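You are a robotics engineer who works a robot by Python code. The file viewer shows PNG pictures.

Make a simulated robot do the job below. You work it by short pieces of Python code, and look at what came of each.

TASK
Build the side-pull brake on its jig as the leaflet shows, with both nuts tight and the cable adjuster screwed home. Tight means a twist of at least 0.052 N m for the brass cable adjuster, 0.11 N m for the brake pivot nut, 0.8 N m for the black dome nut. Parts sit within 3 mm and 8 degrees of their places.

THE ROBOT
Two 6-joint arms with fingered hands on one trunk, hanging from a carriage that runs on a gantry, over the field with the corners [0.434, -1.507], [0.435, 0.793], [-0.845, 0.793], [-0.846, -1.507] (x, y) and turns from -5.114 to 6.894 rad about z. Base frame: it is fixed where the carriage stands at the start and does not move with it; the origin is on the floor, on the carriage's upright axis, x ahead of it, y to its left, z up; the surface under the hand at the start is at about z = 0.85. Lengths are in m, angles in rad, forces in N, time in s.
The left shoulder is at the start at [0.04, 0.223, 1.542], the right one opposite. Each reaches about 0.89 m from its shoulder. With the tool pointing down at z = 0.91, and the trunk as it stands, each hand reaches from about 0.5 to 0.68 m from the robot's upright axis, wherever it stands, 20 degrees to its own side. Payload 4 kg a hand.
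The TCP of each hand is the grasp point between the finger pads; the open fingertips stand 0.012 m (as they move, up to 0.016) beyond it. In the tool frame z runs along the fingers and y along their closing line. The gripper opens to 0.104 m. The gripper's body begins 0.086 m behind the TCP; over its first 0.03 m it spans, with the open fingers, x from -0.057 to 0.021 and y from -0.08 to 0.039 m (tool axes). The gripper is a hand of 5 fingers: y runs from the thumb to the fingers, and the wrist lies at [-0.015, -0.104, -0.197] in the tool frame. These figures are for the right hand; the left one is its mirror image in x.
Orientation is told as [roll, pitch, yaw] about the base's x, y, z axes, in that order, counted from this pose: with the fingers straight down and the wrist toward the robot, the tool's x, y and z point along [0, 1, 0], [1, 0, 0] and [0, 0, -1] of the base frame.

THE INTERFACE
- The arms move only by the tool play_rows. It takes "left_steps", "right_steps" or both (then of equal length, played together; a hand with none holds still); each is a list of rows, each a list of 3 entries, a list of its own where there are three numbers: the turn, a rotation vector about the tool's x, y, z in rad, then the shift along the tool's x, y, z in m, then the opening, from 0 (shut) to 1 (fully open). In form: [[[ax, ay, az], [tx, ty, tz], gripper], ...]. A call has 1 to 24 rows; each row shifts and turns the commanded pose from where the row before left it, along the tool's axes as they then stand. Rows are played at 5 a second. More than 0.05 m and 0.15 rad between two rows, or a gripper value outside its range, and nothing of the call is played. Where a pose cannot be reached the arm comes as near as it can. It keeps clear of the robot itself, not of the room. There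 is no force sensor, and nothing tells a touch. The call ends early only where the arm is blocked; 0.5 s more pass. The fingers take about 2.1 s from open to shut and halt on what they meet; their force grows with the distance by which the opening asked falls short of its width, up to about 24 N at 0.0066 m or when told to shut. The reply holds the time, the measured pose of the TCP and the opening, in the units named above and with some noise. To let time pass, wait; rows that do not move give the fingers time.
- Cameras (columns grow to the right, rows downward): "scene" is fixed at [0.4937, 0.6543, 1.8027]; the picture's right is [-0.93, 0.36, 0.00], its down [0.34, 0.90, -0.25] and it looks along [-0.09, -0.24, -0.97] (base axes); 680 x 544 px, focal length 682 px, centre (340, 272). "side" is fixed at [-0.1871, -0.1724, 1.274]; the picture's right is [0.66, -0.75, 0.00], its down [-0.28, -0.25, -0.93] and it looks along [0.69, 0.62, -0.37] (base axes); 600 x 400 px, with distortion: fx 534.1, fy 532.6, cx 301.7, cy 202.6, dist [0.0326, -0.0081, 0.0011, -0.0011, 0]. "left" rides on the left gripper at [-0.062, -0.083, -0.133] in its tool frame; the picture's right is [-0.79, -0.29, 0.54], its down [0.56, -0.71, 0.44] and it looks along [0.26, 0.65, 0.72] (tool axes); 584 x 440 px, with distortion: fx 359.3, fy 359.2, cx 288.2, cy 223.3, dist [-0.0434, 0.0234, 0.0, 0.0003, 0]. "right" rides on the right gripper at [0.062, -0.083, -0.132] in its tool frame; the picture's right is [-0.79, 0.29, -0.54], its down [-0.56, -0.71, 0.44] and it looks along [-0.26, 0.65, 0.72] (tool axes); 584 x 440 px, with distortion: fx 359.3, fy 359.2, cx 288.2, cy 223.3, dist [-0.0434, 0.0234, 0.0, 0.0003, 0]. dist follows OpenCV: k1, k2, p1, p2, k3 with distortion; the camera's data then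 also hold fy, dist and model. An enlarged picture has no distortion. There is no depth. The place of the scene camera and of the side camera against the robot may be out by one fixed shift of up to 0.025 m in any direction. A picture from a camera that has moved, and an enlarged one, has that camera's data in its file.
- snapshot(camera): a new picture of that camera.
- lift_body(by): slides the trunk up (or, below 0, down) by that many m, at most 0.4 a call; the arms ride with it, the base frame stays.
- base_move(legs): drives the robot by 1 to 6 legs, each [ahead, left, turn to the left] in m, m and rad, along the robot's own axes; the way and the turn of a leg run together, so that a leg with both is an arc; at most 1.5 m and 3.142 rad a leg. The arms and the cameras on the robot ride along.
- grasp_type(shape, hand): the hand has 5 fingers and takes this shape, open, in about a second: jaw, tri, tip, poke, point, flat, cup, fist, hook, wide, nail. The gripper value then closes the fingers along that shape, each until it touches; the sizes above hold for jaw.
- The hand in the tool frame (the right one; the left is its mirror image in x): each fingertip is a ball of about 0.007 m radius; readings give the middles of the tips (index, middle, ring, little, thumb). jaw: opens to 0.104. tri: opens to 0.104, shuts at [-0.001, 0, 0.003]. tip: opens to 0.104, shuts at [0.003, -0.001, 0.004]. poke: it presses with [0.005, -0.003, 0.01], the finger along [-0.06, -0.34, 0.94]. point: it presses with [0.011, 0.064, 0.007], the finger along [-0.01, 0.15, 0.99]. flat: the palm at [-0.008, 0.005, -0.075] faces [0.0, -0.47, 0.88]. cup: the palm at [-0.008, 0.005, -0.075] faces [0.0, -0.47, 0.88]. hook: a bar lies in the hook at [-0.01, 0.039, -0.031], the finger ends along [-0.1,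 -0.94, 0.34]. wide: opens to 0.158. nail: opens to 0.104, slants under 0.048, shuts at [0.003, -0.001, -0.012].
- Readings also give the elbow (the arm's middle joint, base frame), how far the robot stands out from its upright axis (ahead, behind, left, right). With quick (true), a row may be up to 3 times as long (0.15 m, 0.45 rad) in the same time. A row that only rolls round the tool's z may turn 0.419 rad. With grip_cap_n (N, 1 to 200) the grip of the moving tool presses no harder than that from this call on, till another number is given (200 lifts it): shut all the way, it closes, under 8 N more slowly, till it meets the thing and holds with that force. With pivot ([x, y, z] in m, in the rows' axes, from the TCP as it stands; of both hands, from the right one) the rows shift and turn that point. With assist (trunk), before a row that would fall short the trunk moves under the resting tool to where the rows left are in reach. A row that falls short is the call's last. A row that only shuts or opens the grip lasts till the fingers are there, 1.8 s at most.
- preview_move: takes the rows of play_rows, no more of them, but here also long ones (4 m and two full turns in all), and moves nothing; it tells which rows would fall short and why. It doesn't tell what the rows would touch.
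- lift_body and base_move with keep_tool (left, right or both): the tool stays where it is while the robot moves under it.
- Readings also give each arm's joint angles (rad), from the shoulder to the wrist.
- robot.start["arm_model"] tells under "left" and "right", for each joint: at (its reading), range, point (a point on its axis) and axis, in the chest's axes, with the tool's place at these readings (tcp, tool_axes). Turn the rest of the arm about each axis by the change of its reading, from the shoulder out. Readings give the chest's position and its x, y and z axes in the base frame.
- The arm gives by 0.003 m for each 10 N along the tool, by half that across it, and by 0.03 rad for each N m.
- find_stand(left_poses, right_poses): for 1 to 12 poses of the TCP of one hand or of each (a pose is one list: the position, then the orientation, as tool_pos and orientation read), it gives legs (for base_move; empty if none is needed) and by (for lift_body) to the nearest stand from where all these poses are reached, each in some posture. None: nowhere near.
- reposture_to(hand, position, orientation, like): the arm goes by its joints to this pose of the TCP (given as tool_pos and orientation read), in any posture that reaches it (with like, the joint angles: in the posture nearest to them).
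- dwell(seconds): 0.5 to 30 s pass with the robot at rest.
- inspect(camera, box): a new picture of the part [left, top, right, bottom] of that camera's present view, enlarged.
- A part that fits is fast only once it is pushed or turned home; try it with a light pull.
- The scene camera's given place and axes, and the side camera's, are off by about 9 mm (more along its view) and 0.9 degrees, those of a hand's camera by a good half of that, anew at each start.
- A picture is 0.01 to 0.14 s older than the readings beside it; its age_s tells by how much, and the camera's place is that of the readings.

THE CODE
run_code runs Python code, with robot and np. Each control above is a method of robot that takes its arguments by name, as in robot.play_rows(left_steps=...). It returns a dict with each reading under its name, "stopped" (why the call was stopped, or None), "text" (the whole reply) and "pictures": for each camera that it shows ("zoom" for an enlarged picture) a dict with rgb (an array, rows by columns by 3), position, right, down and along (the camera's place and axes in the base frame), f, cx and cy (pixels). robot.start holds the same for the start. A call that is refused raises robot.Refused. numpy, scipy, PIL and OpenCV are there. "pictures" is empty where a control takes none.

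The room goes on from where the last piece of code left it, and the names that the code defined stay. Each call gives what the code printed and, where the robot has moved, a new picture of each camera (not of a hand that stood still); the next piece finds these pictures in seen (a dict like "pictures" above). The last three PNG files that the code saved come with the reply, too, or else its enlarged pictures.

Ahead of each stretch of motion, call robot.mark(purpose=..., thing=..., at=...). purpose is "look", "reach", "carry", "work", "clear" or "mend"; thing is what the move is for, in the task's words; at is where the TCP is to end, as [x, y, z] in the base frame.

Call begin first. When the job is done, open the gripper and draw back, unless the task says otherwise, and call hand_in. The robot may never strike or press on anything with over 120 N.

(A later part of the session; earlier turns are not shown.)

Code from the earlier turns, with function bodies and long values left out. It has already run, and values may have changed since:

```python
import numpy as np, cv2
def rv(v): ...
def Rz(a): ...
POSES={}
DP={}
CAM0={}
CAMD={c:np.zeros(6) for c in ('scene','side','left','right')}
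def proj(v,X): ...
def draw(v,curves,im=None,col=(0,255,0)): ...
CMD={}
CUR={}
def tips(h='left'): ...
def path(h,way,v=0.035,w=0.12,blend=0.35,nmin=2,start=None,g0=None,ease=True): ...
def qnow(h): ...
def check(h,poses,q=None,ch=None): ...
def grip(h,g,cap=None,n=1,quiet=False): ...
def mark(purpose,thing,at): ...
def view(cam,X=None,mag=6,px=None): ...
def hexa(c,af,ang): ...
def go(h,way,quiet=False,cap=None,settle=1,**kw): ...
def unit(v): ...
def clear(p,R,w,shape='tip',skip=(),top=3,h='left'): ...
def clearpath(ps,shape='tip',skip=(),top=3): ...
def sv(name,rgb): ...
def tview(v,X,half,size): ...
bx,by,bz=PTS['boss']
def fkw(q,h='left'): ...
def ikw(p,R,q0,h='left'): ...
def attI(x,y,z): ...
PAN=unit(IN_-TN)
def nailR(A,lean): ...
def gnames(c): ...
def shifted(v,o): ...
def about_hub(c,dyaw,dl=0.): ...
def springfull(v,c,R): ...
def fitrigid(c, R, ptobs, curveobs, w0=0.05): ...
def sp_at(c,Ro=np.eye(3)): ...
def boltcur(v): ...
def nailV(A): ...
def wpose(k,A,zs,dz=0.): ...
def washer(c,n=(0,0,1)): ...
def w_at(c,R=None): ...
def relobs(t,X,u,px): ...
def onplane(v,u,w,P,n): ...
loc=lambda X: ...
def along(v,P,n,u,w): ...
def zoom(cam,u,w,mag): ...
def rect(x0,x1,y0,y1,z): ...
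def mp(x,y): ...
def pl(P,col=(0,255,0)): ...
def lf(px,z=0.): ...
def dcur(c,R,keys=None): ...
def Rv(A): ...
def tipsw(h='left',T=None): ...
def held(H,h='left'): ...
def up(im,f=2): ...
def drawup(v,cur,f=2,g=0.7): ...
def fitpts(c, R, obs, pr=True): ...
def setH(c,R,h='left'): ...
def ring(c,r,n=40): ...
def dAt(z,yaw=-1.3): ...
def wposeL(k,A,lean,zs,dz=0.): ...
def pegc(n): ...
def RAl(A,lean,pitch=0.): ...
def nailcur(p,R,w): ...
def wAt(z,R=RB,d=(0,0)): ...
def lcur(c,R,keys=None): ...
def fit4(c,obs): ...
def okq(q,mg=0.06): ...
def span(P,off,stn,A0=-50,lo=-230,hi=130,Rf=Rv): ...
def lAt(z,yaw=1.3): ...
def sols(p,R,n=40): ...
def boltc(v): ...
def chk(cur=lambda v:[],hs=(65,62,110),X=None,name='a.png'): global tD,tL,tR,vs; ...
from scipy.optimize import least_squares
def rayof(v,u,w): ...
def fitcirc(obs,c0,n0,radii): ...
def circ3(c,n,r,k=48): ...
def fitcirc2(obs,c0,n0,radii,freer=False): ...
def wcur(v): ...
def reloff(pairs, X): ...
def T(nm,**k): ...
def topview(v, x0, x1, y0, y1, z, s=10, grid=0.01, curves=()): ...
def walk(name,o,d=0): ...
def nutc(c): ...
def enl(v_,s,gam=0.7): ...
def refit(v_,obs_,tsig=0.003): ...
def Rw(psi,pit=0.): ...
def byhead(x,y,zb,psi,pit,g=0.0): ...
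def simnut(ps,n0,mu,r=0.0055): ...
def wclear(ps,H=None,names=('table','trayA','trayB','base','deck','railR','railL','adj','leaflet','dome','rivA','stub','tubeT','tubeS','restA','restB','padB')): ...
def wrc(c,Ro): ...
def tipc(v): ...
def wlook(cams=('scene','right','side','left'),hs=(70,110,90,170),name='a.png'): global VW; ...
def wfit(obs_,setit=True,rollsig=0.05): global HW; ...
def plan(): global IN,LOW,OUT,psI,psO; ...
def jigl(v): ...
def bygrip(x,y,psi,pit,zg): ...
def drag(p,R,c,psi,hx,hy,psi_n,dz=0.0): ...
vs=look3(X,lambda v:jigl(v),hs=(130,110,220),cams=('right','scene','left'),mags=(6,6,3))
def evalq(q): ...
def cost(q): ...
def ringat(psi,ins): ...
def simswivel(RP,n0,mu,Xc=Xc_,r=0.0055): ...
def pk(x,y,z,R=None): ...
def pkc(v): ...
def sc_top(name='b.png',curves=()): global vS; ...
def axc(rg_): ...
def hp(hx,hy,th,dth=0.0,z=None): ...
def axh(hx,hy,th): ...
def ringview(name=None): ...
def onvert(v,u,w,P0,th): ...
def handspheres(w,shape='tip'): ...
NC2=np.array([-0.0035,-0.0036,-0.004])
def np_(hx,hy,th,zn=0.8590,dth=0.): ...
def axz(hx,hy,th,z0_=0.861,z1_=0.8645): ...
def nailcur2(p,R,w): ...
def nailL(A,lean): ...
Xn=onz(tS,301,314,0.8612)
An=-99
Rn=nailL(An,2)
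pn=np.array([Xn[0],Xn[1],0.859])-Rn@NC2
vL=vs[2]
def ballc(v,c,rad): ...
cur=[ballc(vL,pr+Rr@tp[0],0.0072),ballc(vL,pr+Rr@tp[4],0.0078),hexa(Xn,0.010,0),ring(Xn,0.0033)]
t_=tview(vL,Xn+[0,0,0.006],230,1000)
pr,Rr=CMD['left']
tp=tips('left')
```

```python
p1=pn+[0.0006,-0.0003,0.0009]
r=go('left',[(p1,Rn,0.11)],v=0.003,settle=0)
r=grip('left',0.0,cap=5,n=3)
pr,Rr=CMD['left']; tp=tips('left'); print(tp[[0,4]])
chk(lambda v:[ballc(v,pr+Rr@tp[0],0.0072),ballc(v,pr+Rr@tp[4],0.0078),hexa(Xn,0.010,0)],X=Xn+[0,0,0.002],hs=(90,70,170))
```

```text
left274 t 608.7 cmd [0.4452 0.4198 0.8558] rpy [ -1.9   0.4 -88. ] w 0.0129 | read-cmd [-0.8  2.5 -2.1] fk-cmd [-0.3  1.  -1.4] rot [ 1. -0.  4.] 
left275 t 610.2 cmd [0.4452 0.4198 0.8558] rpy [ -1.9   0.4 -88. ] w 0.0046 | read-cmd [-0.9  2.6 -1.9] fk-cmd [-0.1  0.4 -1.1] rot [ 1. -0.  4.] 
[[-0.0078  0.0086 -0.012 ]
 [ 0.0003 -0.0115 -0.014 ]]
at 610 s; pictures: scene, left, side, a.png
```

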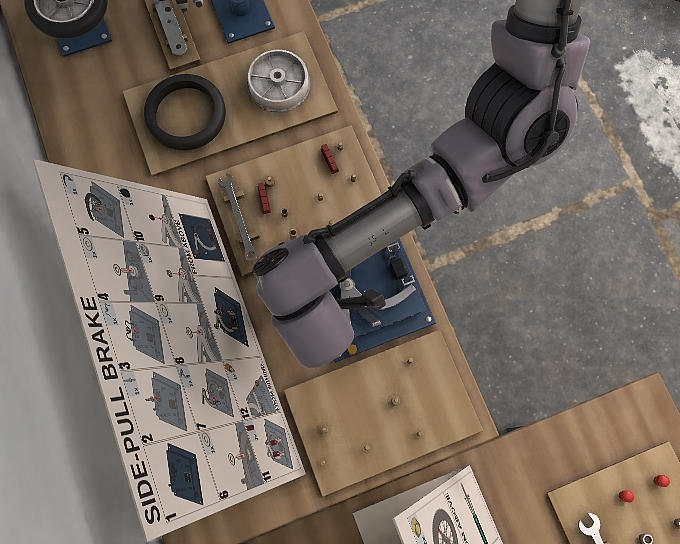

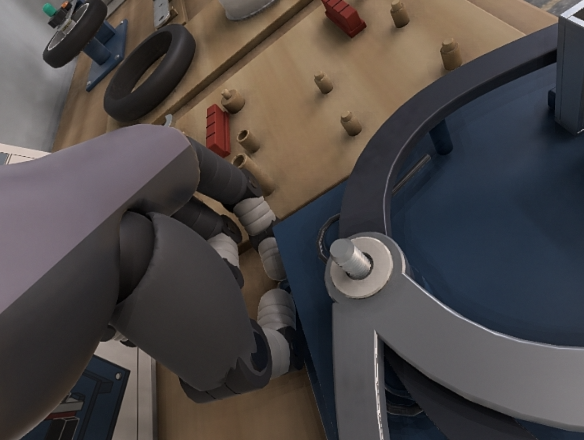

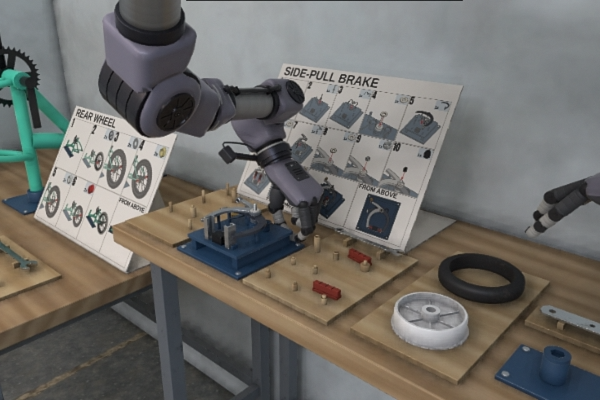

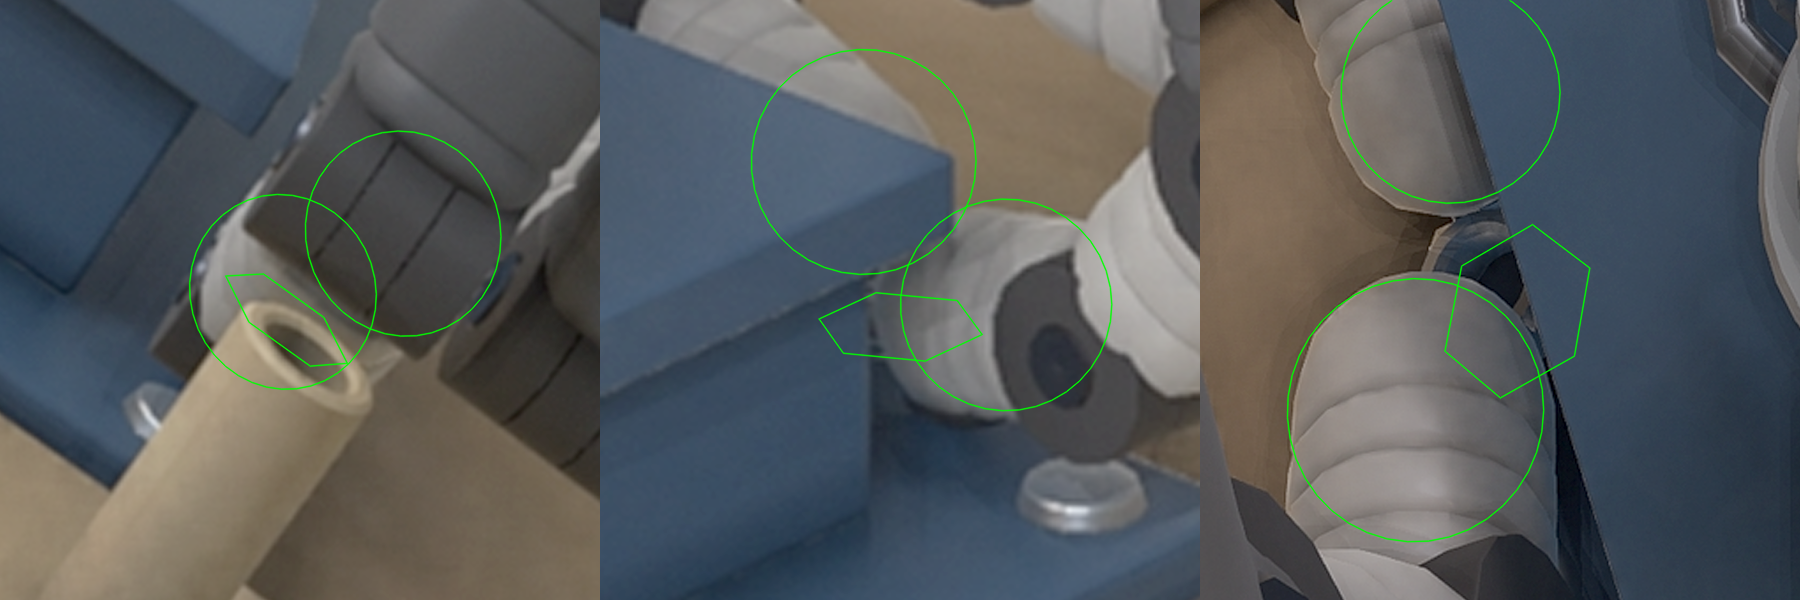

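```python
mark('carry','pivot nut',[bx,by,0.935])
r=go('left',[(p1+[0.001,0,0.006],Rn,0.),(p1+[0.006,0,0.025],Rn,0.),(p1+[0.006,0.002,0.05],Rn,0.)],v=0.008)
pr,Rr=CMD['left']; Xg=pr+Rr@NC2
chk(lambda v:[hexa(Xg+[0,0,0.003],0.010,An+90)],X=Xg+[0,0,0.002],hs=(90,70,170))
```

```text
left276 t 612.4 cmd [0.4512 0.4218 0.9058] rpy [ -1.9   0.6 -87.9] w 0.0043 | read-cmd [-1.9  2.1 -1.3] fk-cmd [-1.4  0.1 -1.9] rot [ 4. -1.  5.]
at 612 s; pictures: scene, left, side, a.png
```

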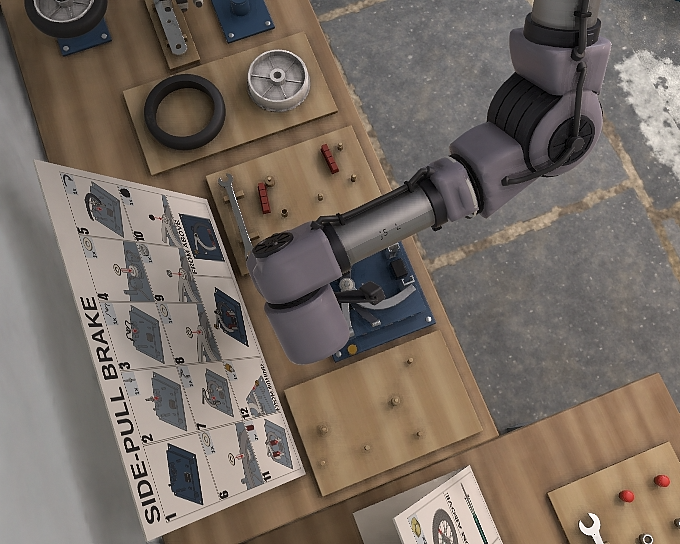

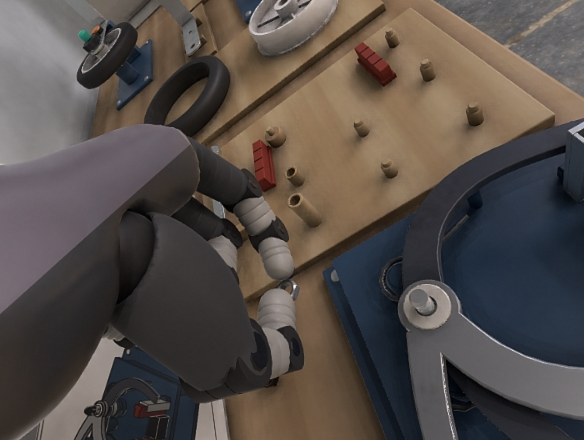

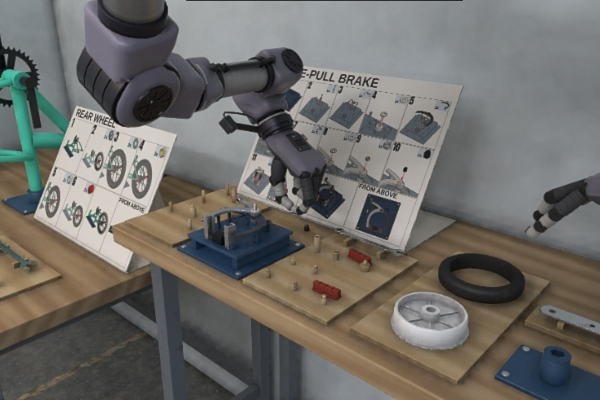

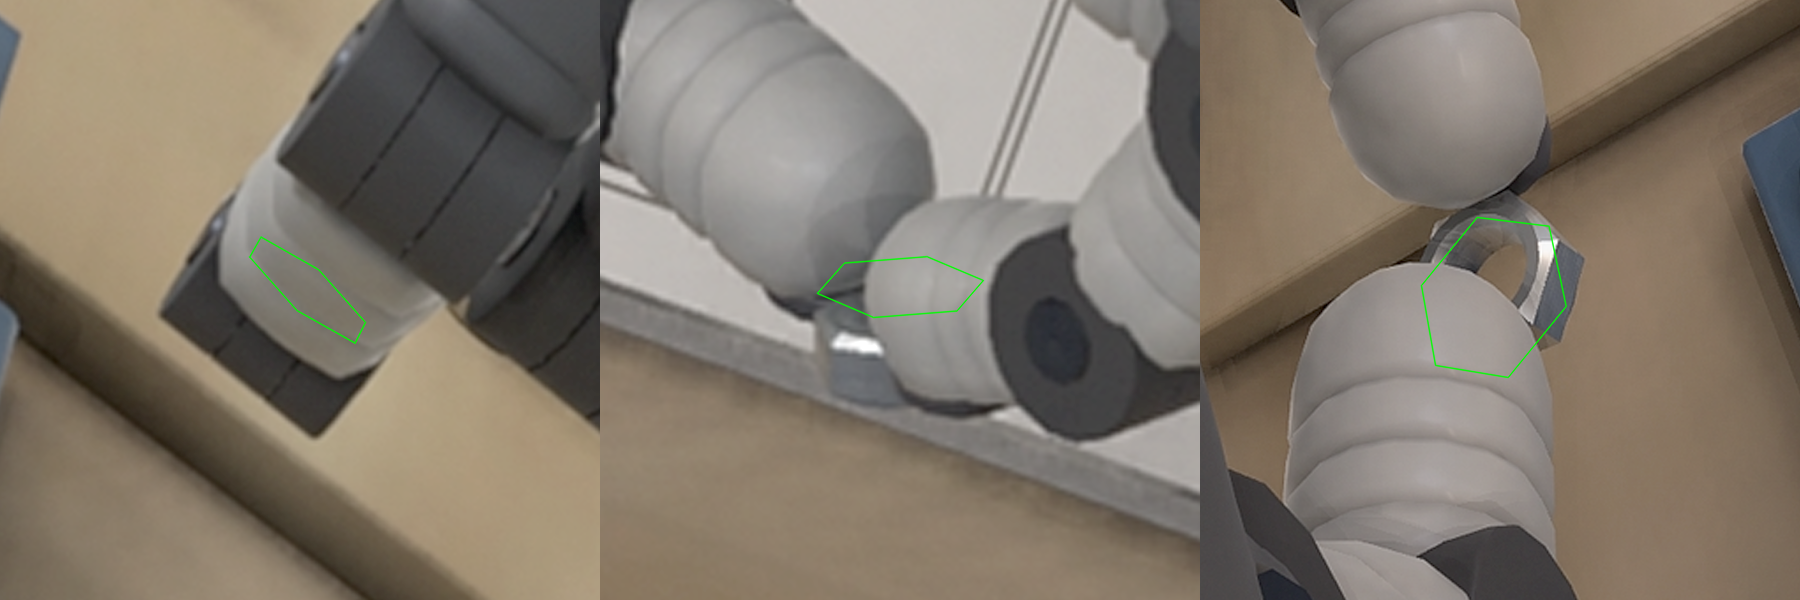

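```python
Pb=np.array([bx+0.0004,by,0.930])
q=qnow('left')
for A in range(-130,150,10):
    R=nailV(A); q=ikw(Pb-R@NC2,R,q); 
    e=np.linalg.norm(fkw(q)[0]-(Pb-R@NC2))
    print(A,q.round(2),okq(q),round(e*1000,1),clear(Pb-[0,0,0.006]-R@NC2,R,0.012,'nail',skip=('bolt',),top=2))
print([ (j['range']) for j in robot.start['arm_model']['left']['joints']] if 'joints' in robot.start['arm_model']['left'] else robot.start['arm_model']['left'].keys())
t_=tview(vs[2],Xg+[0,0,0.002],80,900); t2=tview(vs[1],Xg+[0,0,0.002],50,900)
sv('b.png',np.hstack([draw(t_,[]),draw(t2,[])]))
```

```text
-130 [ 0.08  0.67  1.49  1.23 -1.92 -2.04] True 0.0 [(8.8, 'thumb', 'hub'), (9.0, 'thumb', 'lev')]
-120 [ 0.03  0.72  1.52  1.33 -1.79 -1.9 ] True 0.0 [(8.3, 'thumb', 'lev'), (8.8, 'thumb', 'hub')]
-110 [-0.03  0.78  1.55  1.41 -1.65 -1.76] True 0.0 [(7.8, 'thumb', 'lev'), (8.4, 'thumb', 'lt0')]
-100 [-0.1   0.83  1.59  1.48 -1.5  -1.62] True 0.0 [(7.5, 'thumb', 'lev'), (7.8, 'thumb', 'lt0')]
-90 [-0.18  0.89  1.63  1.53 -1.33 -1.48] True 0.0 [(7.3, 'thumb', 'lt0'), (7.3, 'thumb', 'lt1')]
-80 [-0.26  0.94  1.69  1.55 -1.16 -1.33] True 0.0 [(6.9, 'thumb', 'lt0'), (6.9, 'thumb', 'lt1')]
-70 [-0.35  0.98  1.74  1.55 -0.98 -1.17] True 0.0 [(6.8, 'thumb', 'lt0'), (6.8, 'thumb', 'lt1')]
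-60 [-0.43  1.01  1.8   1.48 -0.82 -0.97] True 0.0 [(6.9, 'thumb', 'lt0'), (6.9, 'thumb', 'lt1')]
-50 [-0.51  1.02  1.85  1.35 -0.68 -0.72] True 0.0 [(7.2, 'thumb', 'lt0'), (7.2, 'thumb', 'lt1')]
-40 [-0.56  1.    1.9   1.12 -0.59 -0.41] True 0.0 [(7.7, 'thumb', 'lt0'), (7.8, 'thumb', 'lt1')]
-30 [-0.6   0.94  1.92  0.86 -0.56 -0.09] True 0.0 [(8.3, 'thumb', 'lt0'), (8.5, 'thumb', 'lt1')]
-20 [-0.61  0.87  1.94  0.61 -0.58  0.2 ] True 0.0 [(8.7, 'thumb', 'hub'), (8.9, 'thumb', 'lt0')]
-10 [-0.6   0.8   1.95  0.4  -0.64  0.44] True 0.0 [(8.7, 'thumb', 'hub'), (9.5, 'thumb', 'lt0')]
0 [-0.59  0.72  1.96  0.23 -0.73  0.65] True 0.0 [(8.7, 'thumb', 'hub'), (9.9, 'thumb', 'lt0')]
10 [-0.56  0.65  1.96  0.09 -0.83  0.81] True 0.0 [(8.7, 'thumb', 'hub'), (10.1, 'index', 'hub')]
20 [-0.52  0.57  1.96 -0.02 -0.94  0.94] True 0.0 [(8.7, 'thumb', 'hub'), (10.1, 'index', 'hub')]
30 [-0.48  0.49  1.96 -0.12 -1.06  1.05] True 0.0 [(8.7, 'thumb', 'hub'), (10.1, 'index', 'hub')]
40 [-0.43  0.42  1.94 -0.2  -1.17  1.16] True 0.0 [(8.7, 'thumb', 'hub'), (10.1, 'index', 'hub')]
50 [-0.38  0.36  1.92 -0.28 -1.29  1.27] True 0.0 [(8.7, 'thumb', 'hub'), (10.0, 'index', 'hub')]
60 [-0.32  0.31  1.89 -0.34 -1.4   1.37] True 0.0 [(8.7, 'thumb', 'hub'), (9.7, 'index', 'lev')]
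70 [-0.27  0.27  1.85 -0.38 -1.51  1.48] True 0.0 [(8.7, 'thumb', 'hub'), (9.1, 'index', 'lev')]
80 [-0.21  0.24  1.81 -0.41 -1.62  1.6 ] True 0.0 [(8.7, 'thumb', 'hub'), (8.8, 'index', 'lev')]
90 [-0.15  0.22  1.76 -0.42 -1.72  1.72] True 0.0 [(8.7, 'index', 'lev'), (8.7, 'index', 'lt0')]
100 [-0.1   0.21  1.71 -0.4  -1.82  1.85] True 0.0 [(8.2, 'index', 'lt0'), (8.2, 'index', 'lt1')]
110 [-0.05  0.21  1.66 -0.37 -1.92  1.99] True 0.0 [(8.0, 'index', 'lt0'), (8.0, 'index', 'lt1')]
120 [ 0.    0.22  1.61 -0.31 -2.01  2.14] False 0.6 [(8.0, 'index', 'lt1'), (8.1, 'index', 'lt0')]
130 [ 0.05  0.23  1.57 -0.23 -2.01  2.3 ] False 19.2 [(8.3, 'index', 'lt0'), (8.3, 'index', 'lt1')]
140 [ 0.09  0.25  1.54 -0.13 -2.01  2.47] False 36.2 [(8.8, 'index', 'lt0'), (8.8, 'index', 'lt1')]
dict_keys(['at', 'range', 'point', 'axis', 'slides', 'tcp', 'tool_axes'])
at 612 s; pictures: b.png
```

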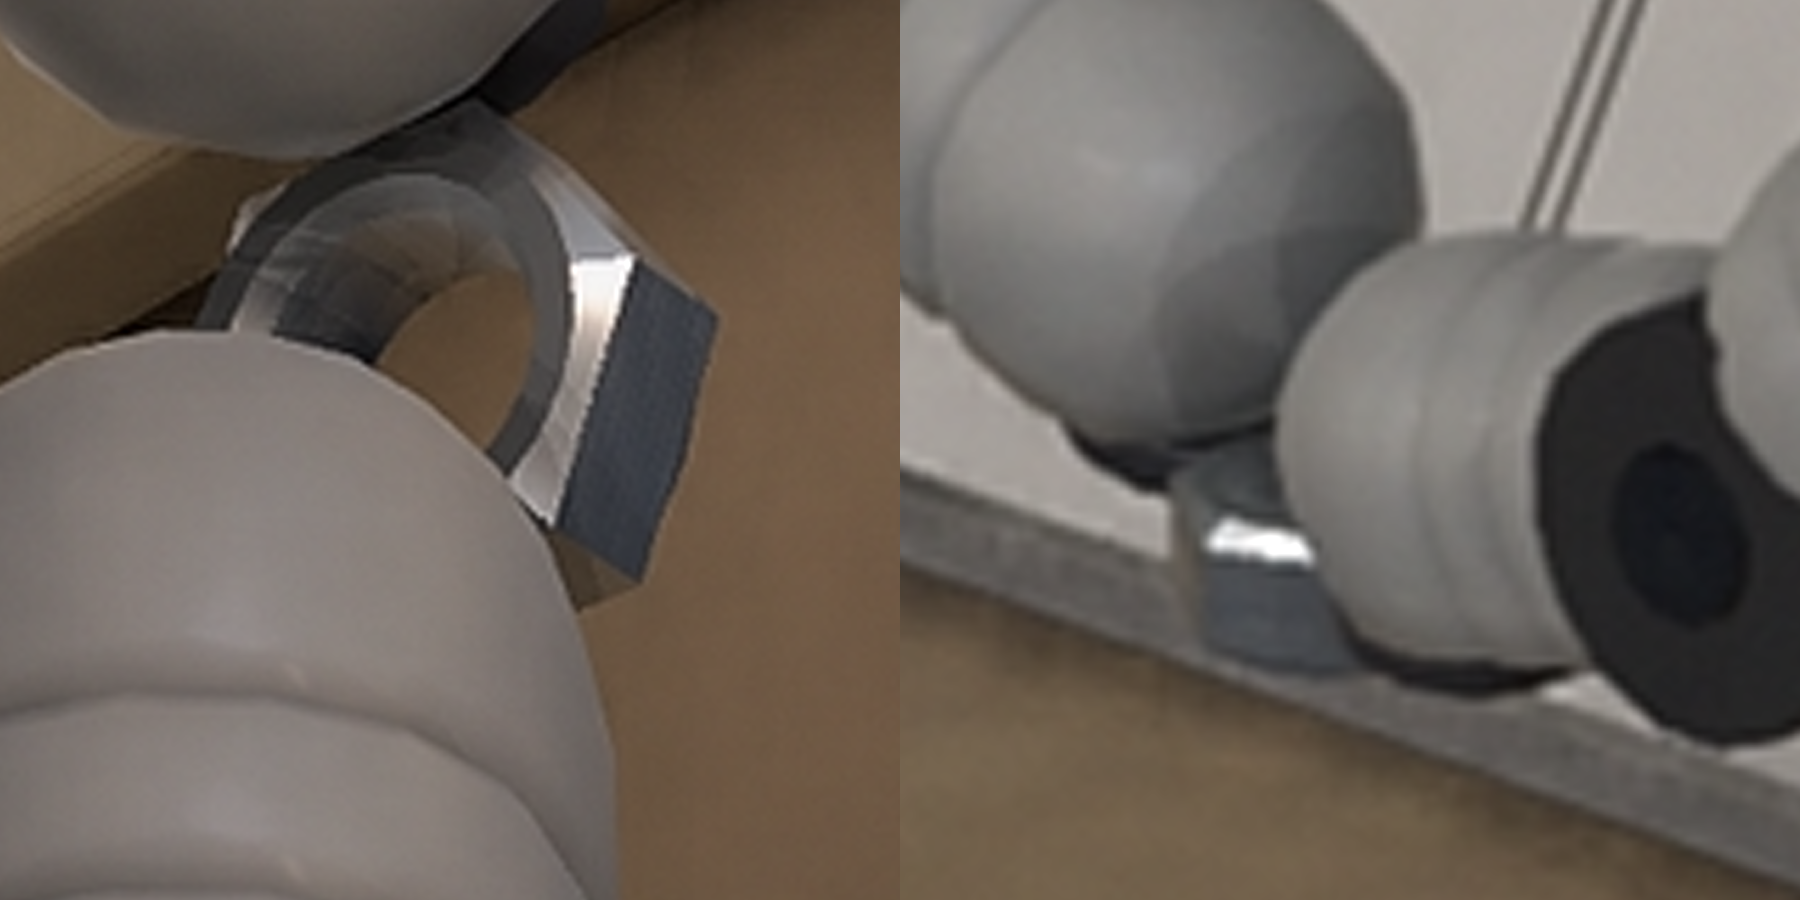

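```python
def nutfit(t,corners,hole,c0,ang0,hc=0.0036,ht=0.0006,prior=0.002):
    # corners: (k,top?,u,w); nut frame origin: top face centre
    def mk(x):
        return c0+x[:3],rv([x[3],x[4],0])@Rz(x[5]+np.radians(ang0))
    def f(x):
        c,Rr=mk(x); out=[]
        for k,top,u,w in corners:
            X=c+Rr@[0.00577*np.cos(k*np.pi/3),0.00577*np.sin(k*np.pi/3),-ht-(0 if top else x[6])]
            out+=list(np.array(proj(t,X))-[u,w])
        if hole:
            th=np.linspace(0,2*np.pi,361); E=np.array([proj(t,c+Rr@[x[7]*np.cos(a),x[7]*np.sin(a),0]) for a in th])
            for u,w in hole: out.append(np.min(np.hypot(E[:,0]-u,E[:,1]-w)))
        return np.r_[np.array(out)/3,x[:3]/prior,(x[6]-hc)/0.001,(x[7]-0.0033)/0.001]
    s=least_squares(f,np.r_[np.zeros(6),hc,0.0033],x_scale=[.001]*3+[.05]*3+[.001]*2,diff_step=None); c,Rr=mk(s.x)
    print('res',(s.fun*3).round(0),'hc,r',s.x[6:].round(4)); return c,Rr
pr,Rr=CMD['left']
# which corner index is which: project
c0=Xg+[0,0,0.003]
for k in range(6): print(k,np.round(proj(t_,c0+Rz(np.radians(0))@[0.00577*np.cos(k*np.pi/3),0.00577*np.sin(k*np.pi/3),0])))
```

```text
0 [195. 567.]
1 [371. 716.]
2 [607. 582.]
3 [658. 300.]
4 [476. 162.]
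5 [250. 295.]
at 612 s; pictures: none, as the robot has not moved
```

```python
cN,RN=nutfit(t_,[(3,1,638,258),(3,0,718,318),(2,1,557,527),(2,0,640,582),(4,1,482,99),(5,1,237,212)],[(430,173),(520,217),(543,310),(530,390),(490,448),(350,188),(270,252),(233,330)],c0,0)
print(cN-Xg, 'axis',RN[:,2].round(3),'yaw',np.degrees(np.arctan2(RN[1,0],RN[0,0])))
print('tool',Rr.T@(cN-pr),Rr.T@RN[:,2])
def nutc(c,Rr,h=0.0047):
    hx=lambda z:np.array([c+Rr@[0.00577*np.cos(k*np.pi/3),0.00577*np.sin(k*np.pi/3),z] for k in range(7)])
    return [hx(-0.0006),hx(-h+0.0006),np.array([c+Rr@[0.0033*np.cos(a),0.0033*np.sin(a),0] for a in np.linspace(0,6.29,30)])]
sv('b.png',np.hstack([draw(t_,nutc(cN,RN)),draw(t2,nutc(cN,RN))]))
```

```text
res [ 1. -6.  0. -1. -1. -2. -2.  4. -5.  1.  4. -3.  1.  4.  2.  1.  4.  3.  2.  4. -0. -2.  2. -1.  2.] hc,r [0.0033 0.0039]
[-0.0002 -0.0013  0.0044] axis [-0.042 -0.062  0.997] yaw -4.946951929195306
tool [-0.0039 -0.0023 -0.0084] [-0.078   0.0543 -0.9955]
at 612 s; pictures: b.png
```

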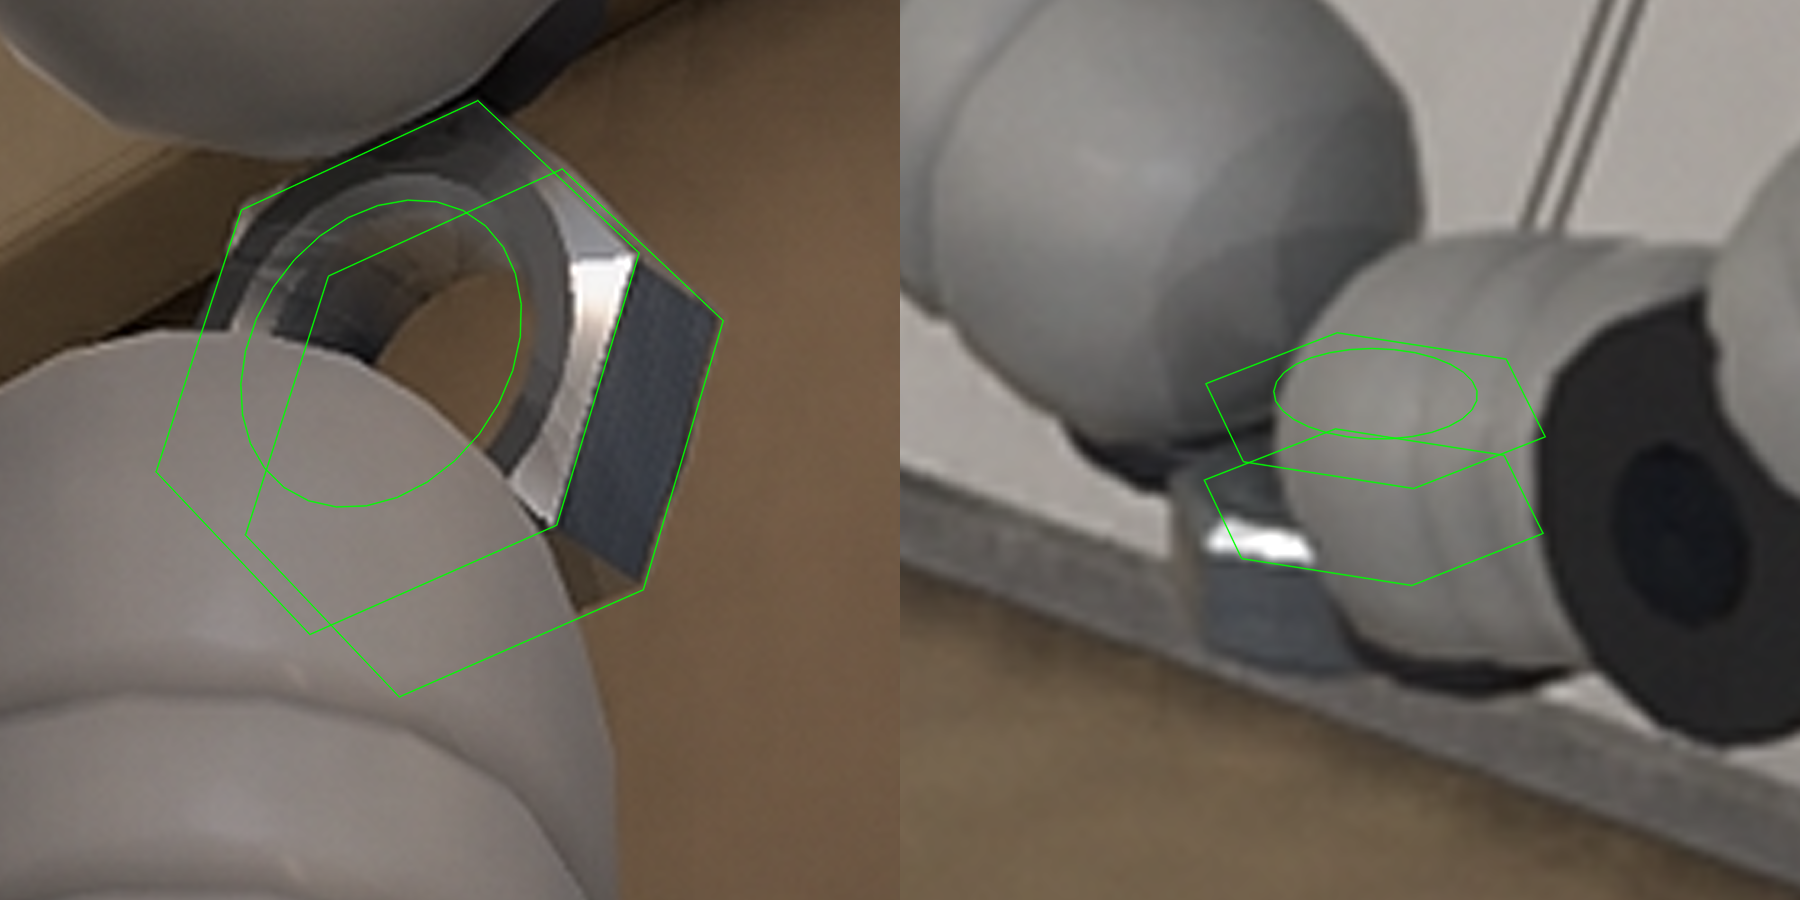

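```python
NT=np.array([-0.0033,-0.0014,-0.0068]); NA=unit(np.array([-0.055,0.045,-1.]))
def RN_(A,na=None):
    na=NA if na is None else na
    R=nailV(A); a=R@na; k=np.cross(a,[0,0,1.]); return rv(unit(k)*np.arcsin(np.linalg.norm(k)))@R
def nutp(A,P,g=0.): R=RN_(A); return (np.asarray(P)-R@NT,R,g)
BT=np.array([bx+0.0005,by,0.9277])
way=[nutp(-70,[0.452,0.435,0.935]),nutp(0,[0.450,0.455,0.952]),nutp(60,[0.425,0.462,0.952]),nutp(100,BT+[0.003,0,0.018]),nutp(105,BT+[0,0,0.0047+0.005])]
ps=path('left',way,v=0.02,w=0.14)
q,_=check('left',ps); print(len(ps),q[::4].round(2),q[-1].round(2),_)
print(clearpath(ps,'nail',top=4))
r=go('left',way,v=0.02,w=0.14)
def nutnow(): 
    pr,Rr=CMD['left']; z=Rr@NA; x=unit(np.cross(Rr@unit(PAN),z)); return pr+Rr@NT,np.c_[x,np.cross(z,x),z]@Rz(np.radians(4))
chk(lambda v:nutc(*nutnow())+[ring(BT,0.0024)],X=BT+[0,0,0.004],hs=(70,65,130))
```

```text
28 [[ 0.1   0.62  1.45  1.26 -1.61 -1.56]
 [-0.11  0.79  1.63  1.42 -1.18 -1.1 ]
 [-0.35  0.85  1.84  1.1  -0.76 -0.39]
 [-0.44  0.71  1.93  0.41 -0.75  0.45]
 [-0.39  0.49  1.95 -0.07 -1.03  0.98]
 [-0.28  0.29  1.89 -0.37 -1.36  1.34]
 [-0.15  0.19  1.78 -0.5  -1.69  1.71]] [-0.08  0.18  1.69 -0.48 -1.84  1.93] 0.16700667268753588
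[(8.1, 'thumb', 'bolt', 27), (8.7, 'index', 'bolt', 27), (18.5, 'thumb', 'hub', 27), (18.7, 'thumb', 'lt0', 27)]
left278 t 618.8 cmd [0.3919 0.4627 0.9305] rpy [ -3.2  -2.2 116. ] w 0.0043 | read-cmd [ 0.1  1.  -2.3] fk-cmd [ 0.1 -0.5 -1.4] rot [-5. -3.  4.]
at 619 s; pictures: scene, left, side, a.png
```

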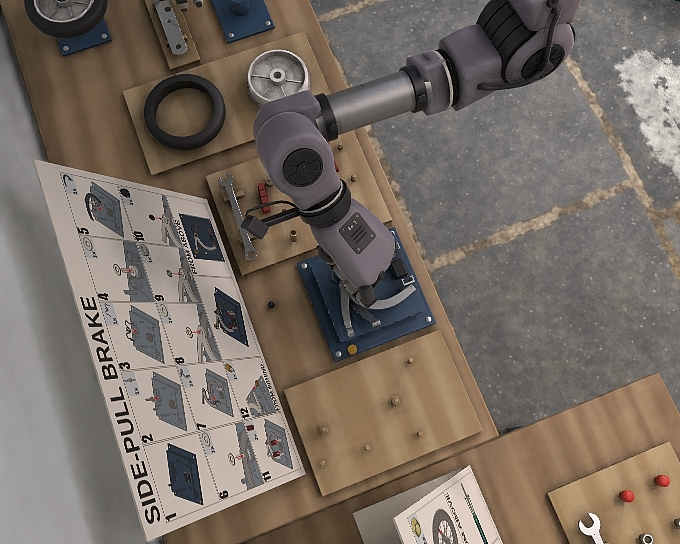

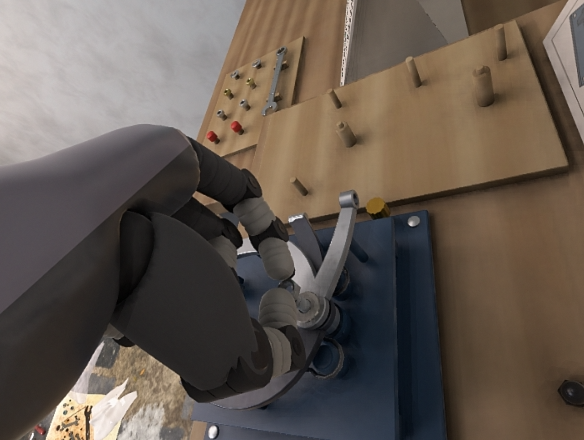

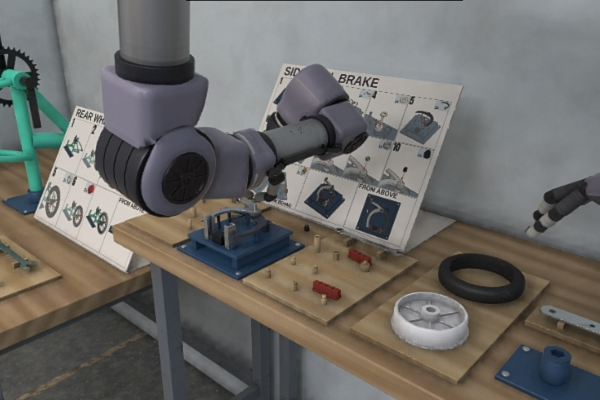

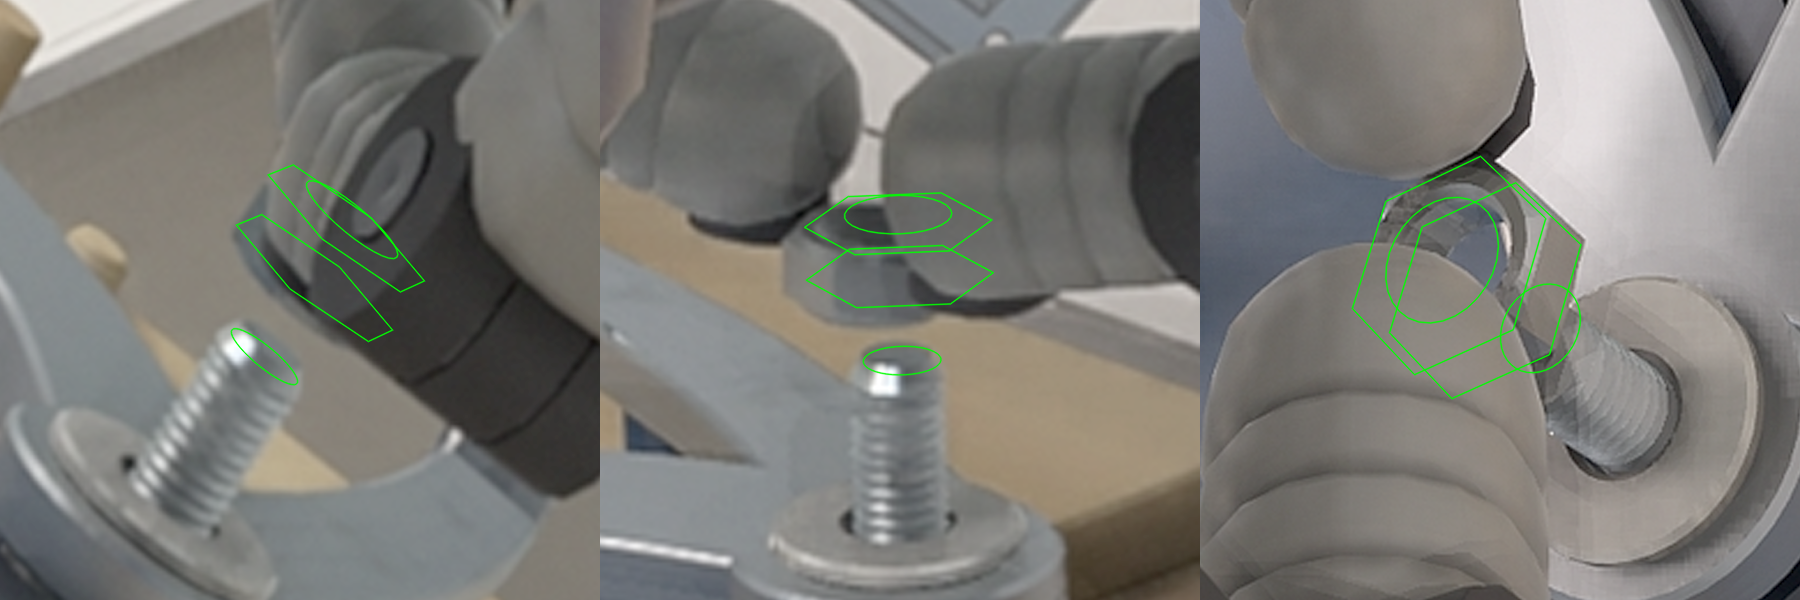

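```python
def bolto(v,d=np.zeros(3)):
    B=BT+d; out=[ring(B,0.0023),ring(B-[0,0,0.0106],0.003),ring(B-[0,0,0.0106],0.008)]
    e=unit(np.cross(B-v['position'],[0,0,1.]))*0.003
    out+=[np.array([B+s*e-[0,0,0.0007],B+s*e-[0,0,0.0106]]) for s in (1,-1)]
    return out
def nb(d=np.zeros(3),dn=np.zeros(3)):
    global uL,uD
    X=BT+[0,0,0.001]; uL=tview(vs[2],X,130,900); uD=tview(vs[1],X,65,900)
    c,Rr=nutnow()
    sv('b.png',np.hstack([draw(uL,bolto(uL,-d)+nutc(c+dn,Rr)),draw(uD,bolto(uD)+nutc(c+dn+d,Rr))]))
nb()
```

```text
at 619 s; pictures: b.png
```

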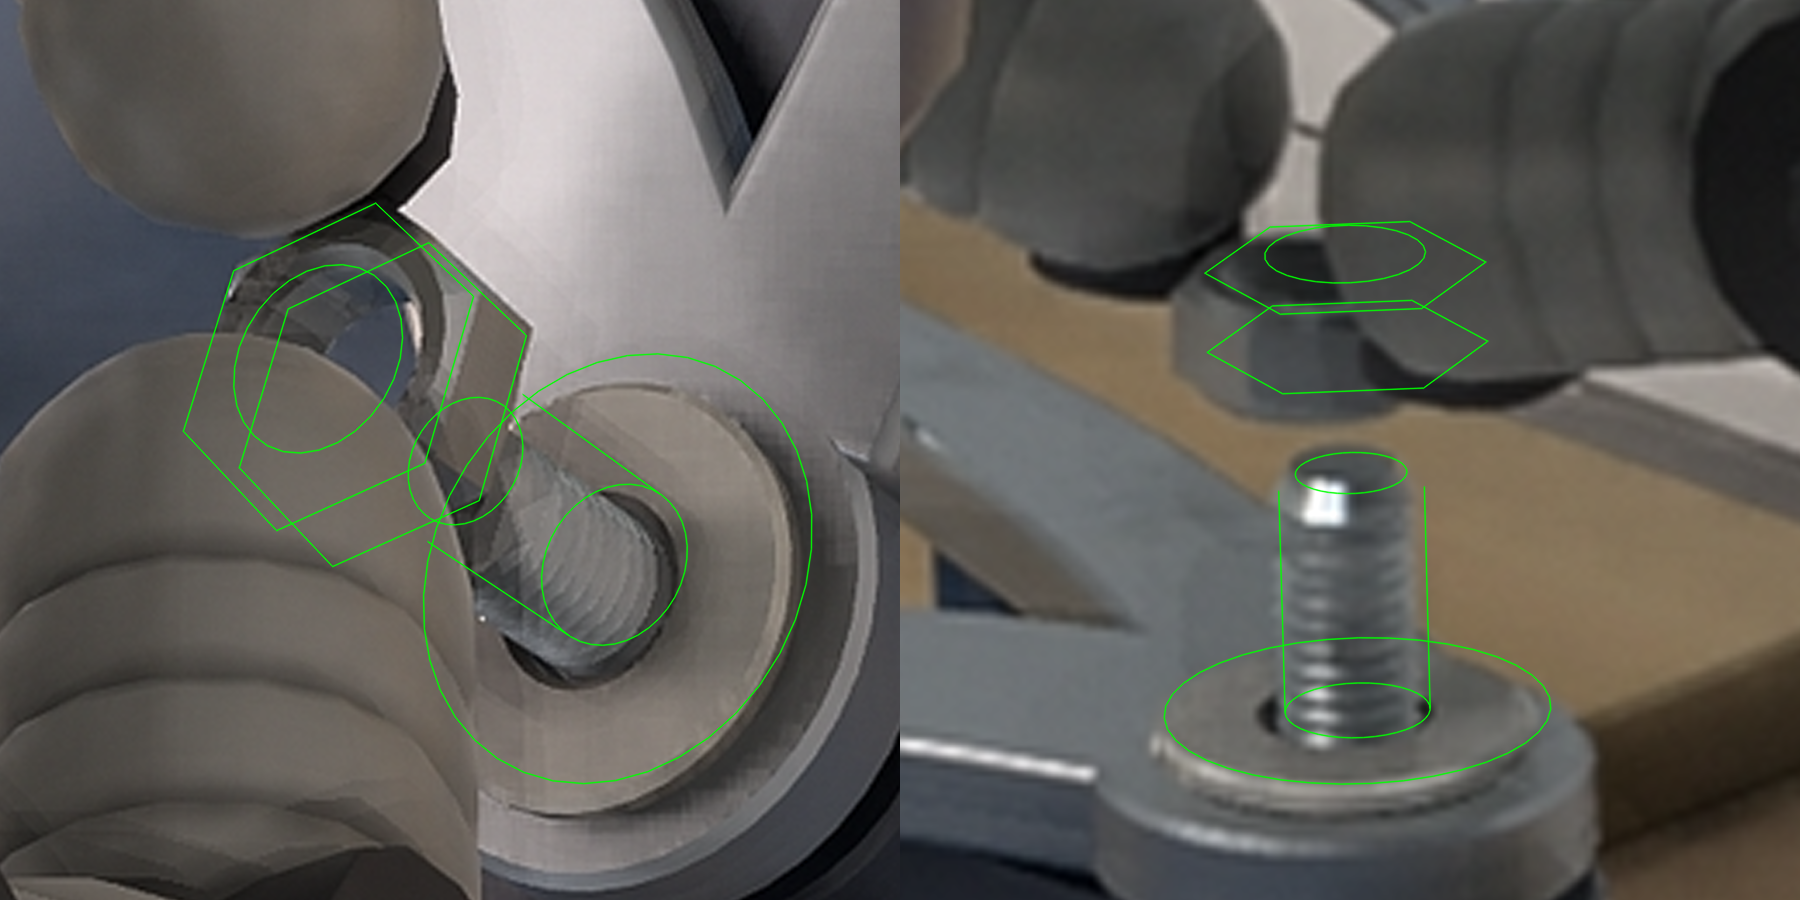

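```python
d,res=reloff([(uL,(28,-33),(0,0)),(uD,(-24,20),(0,0))],BT); print(d,res)
nb(d/1000)
```

```text
[ 0.1299  1.6607 -1.3535] [ 0.02  0.03 -0.03 -0.02]
at 619 s; pictures: b.png
```

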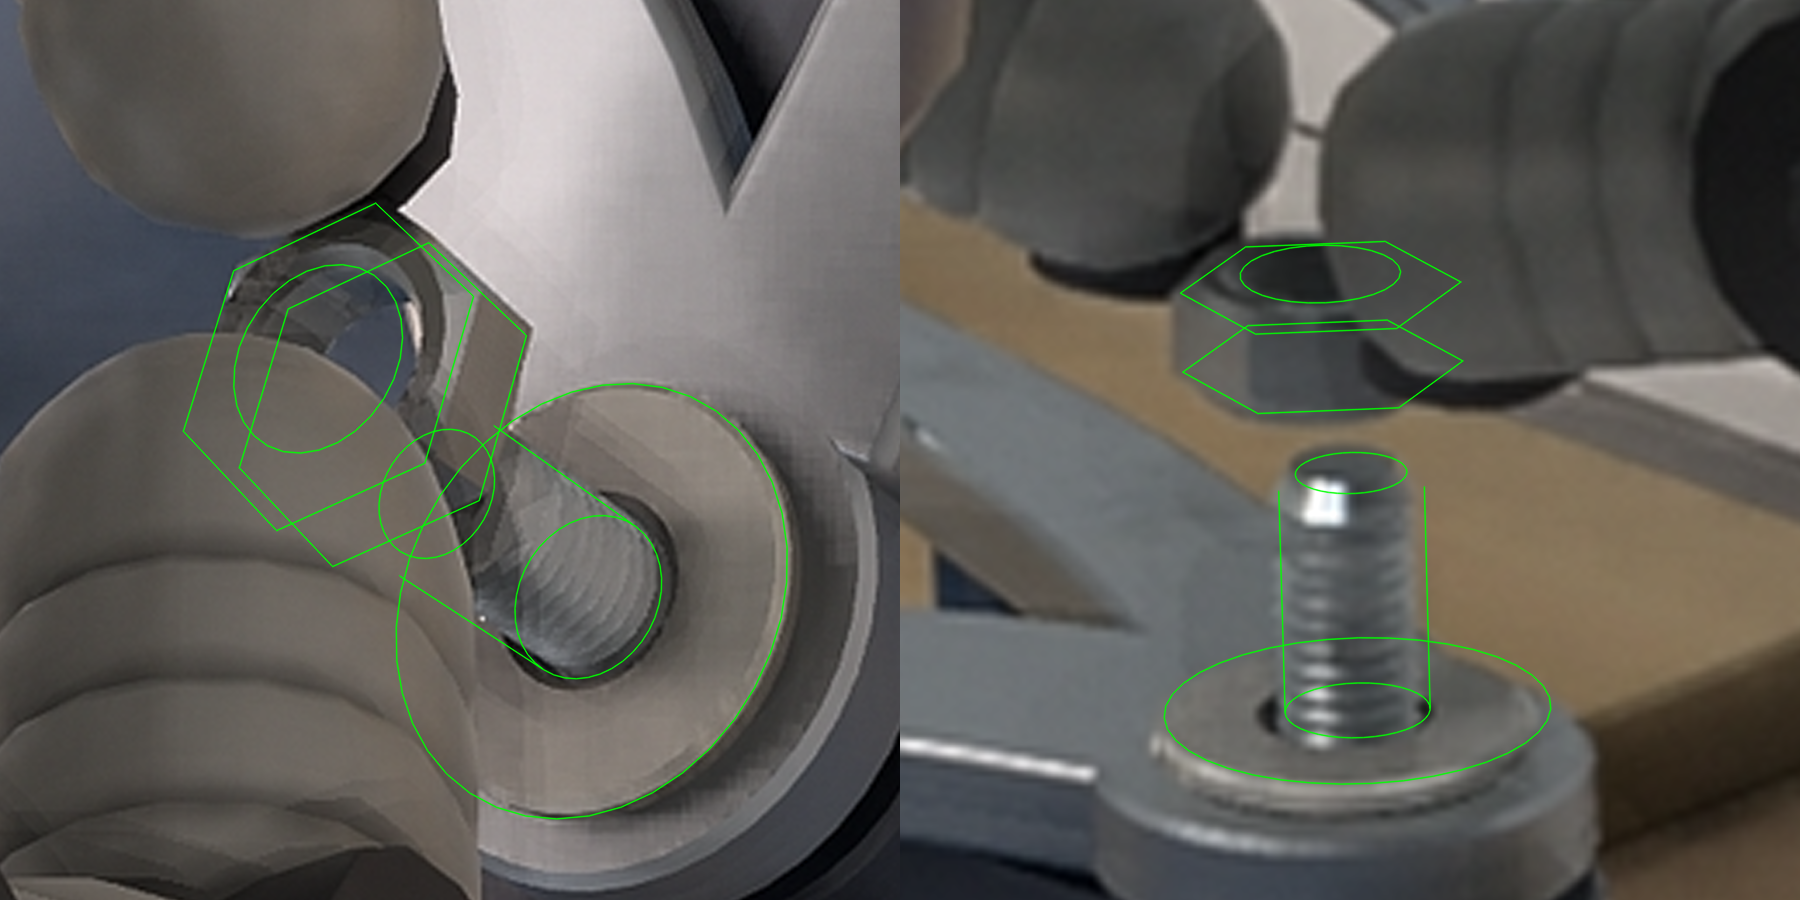

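```python
OFF=np.array([-0.00013,-0.00166,0.00135])
r=go('left',[nutp(105,BT+OFF+[0,0,0.0047+0.0008])],v=0.002)
def nb2(d):
    global vs
    X=BT+[0,0,0.002]; vs=[view(c,X,m) for c,m in (('right',6),('side',6),('left',4))]; nb(d)
nb2(-OFF)
```

```text
left279 t 619.9 cmd [0.3917 0.461  0.9276] rpy [ -3.2  -2.3 115.9] w 0.0043 | read-cmd [-1.1  1.8 -2.4] fk-cmd [-0.8 -0.2 -1.6] rot [-3. -2.  1.]
at 620 s; pictures: scene, left, side, b.png
```

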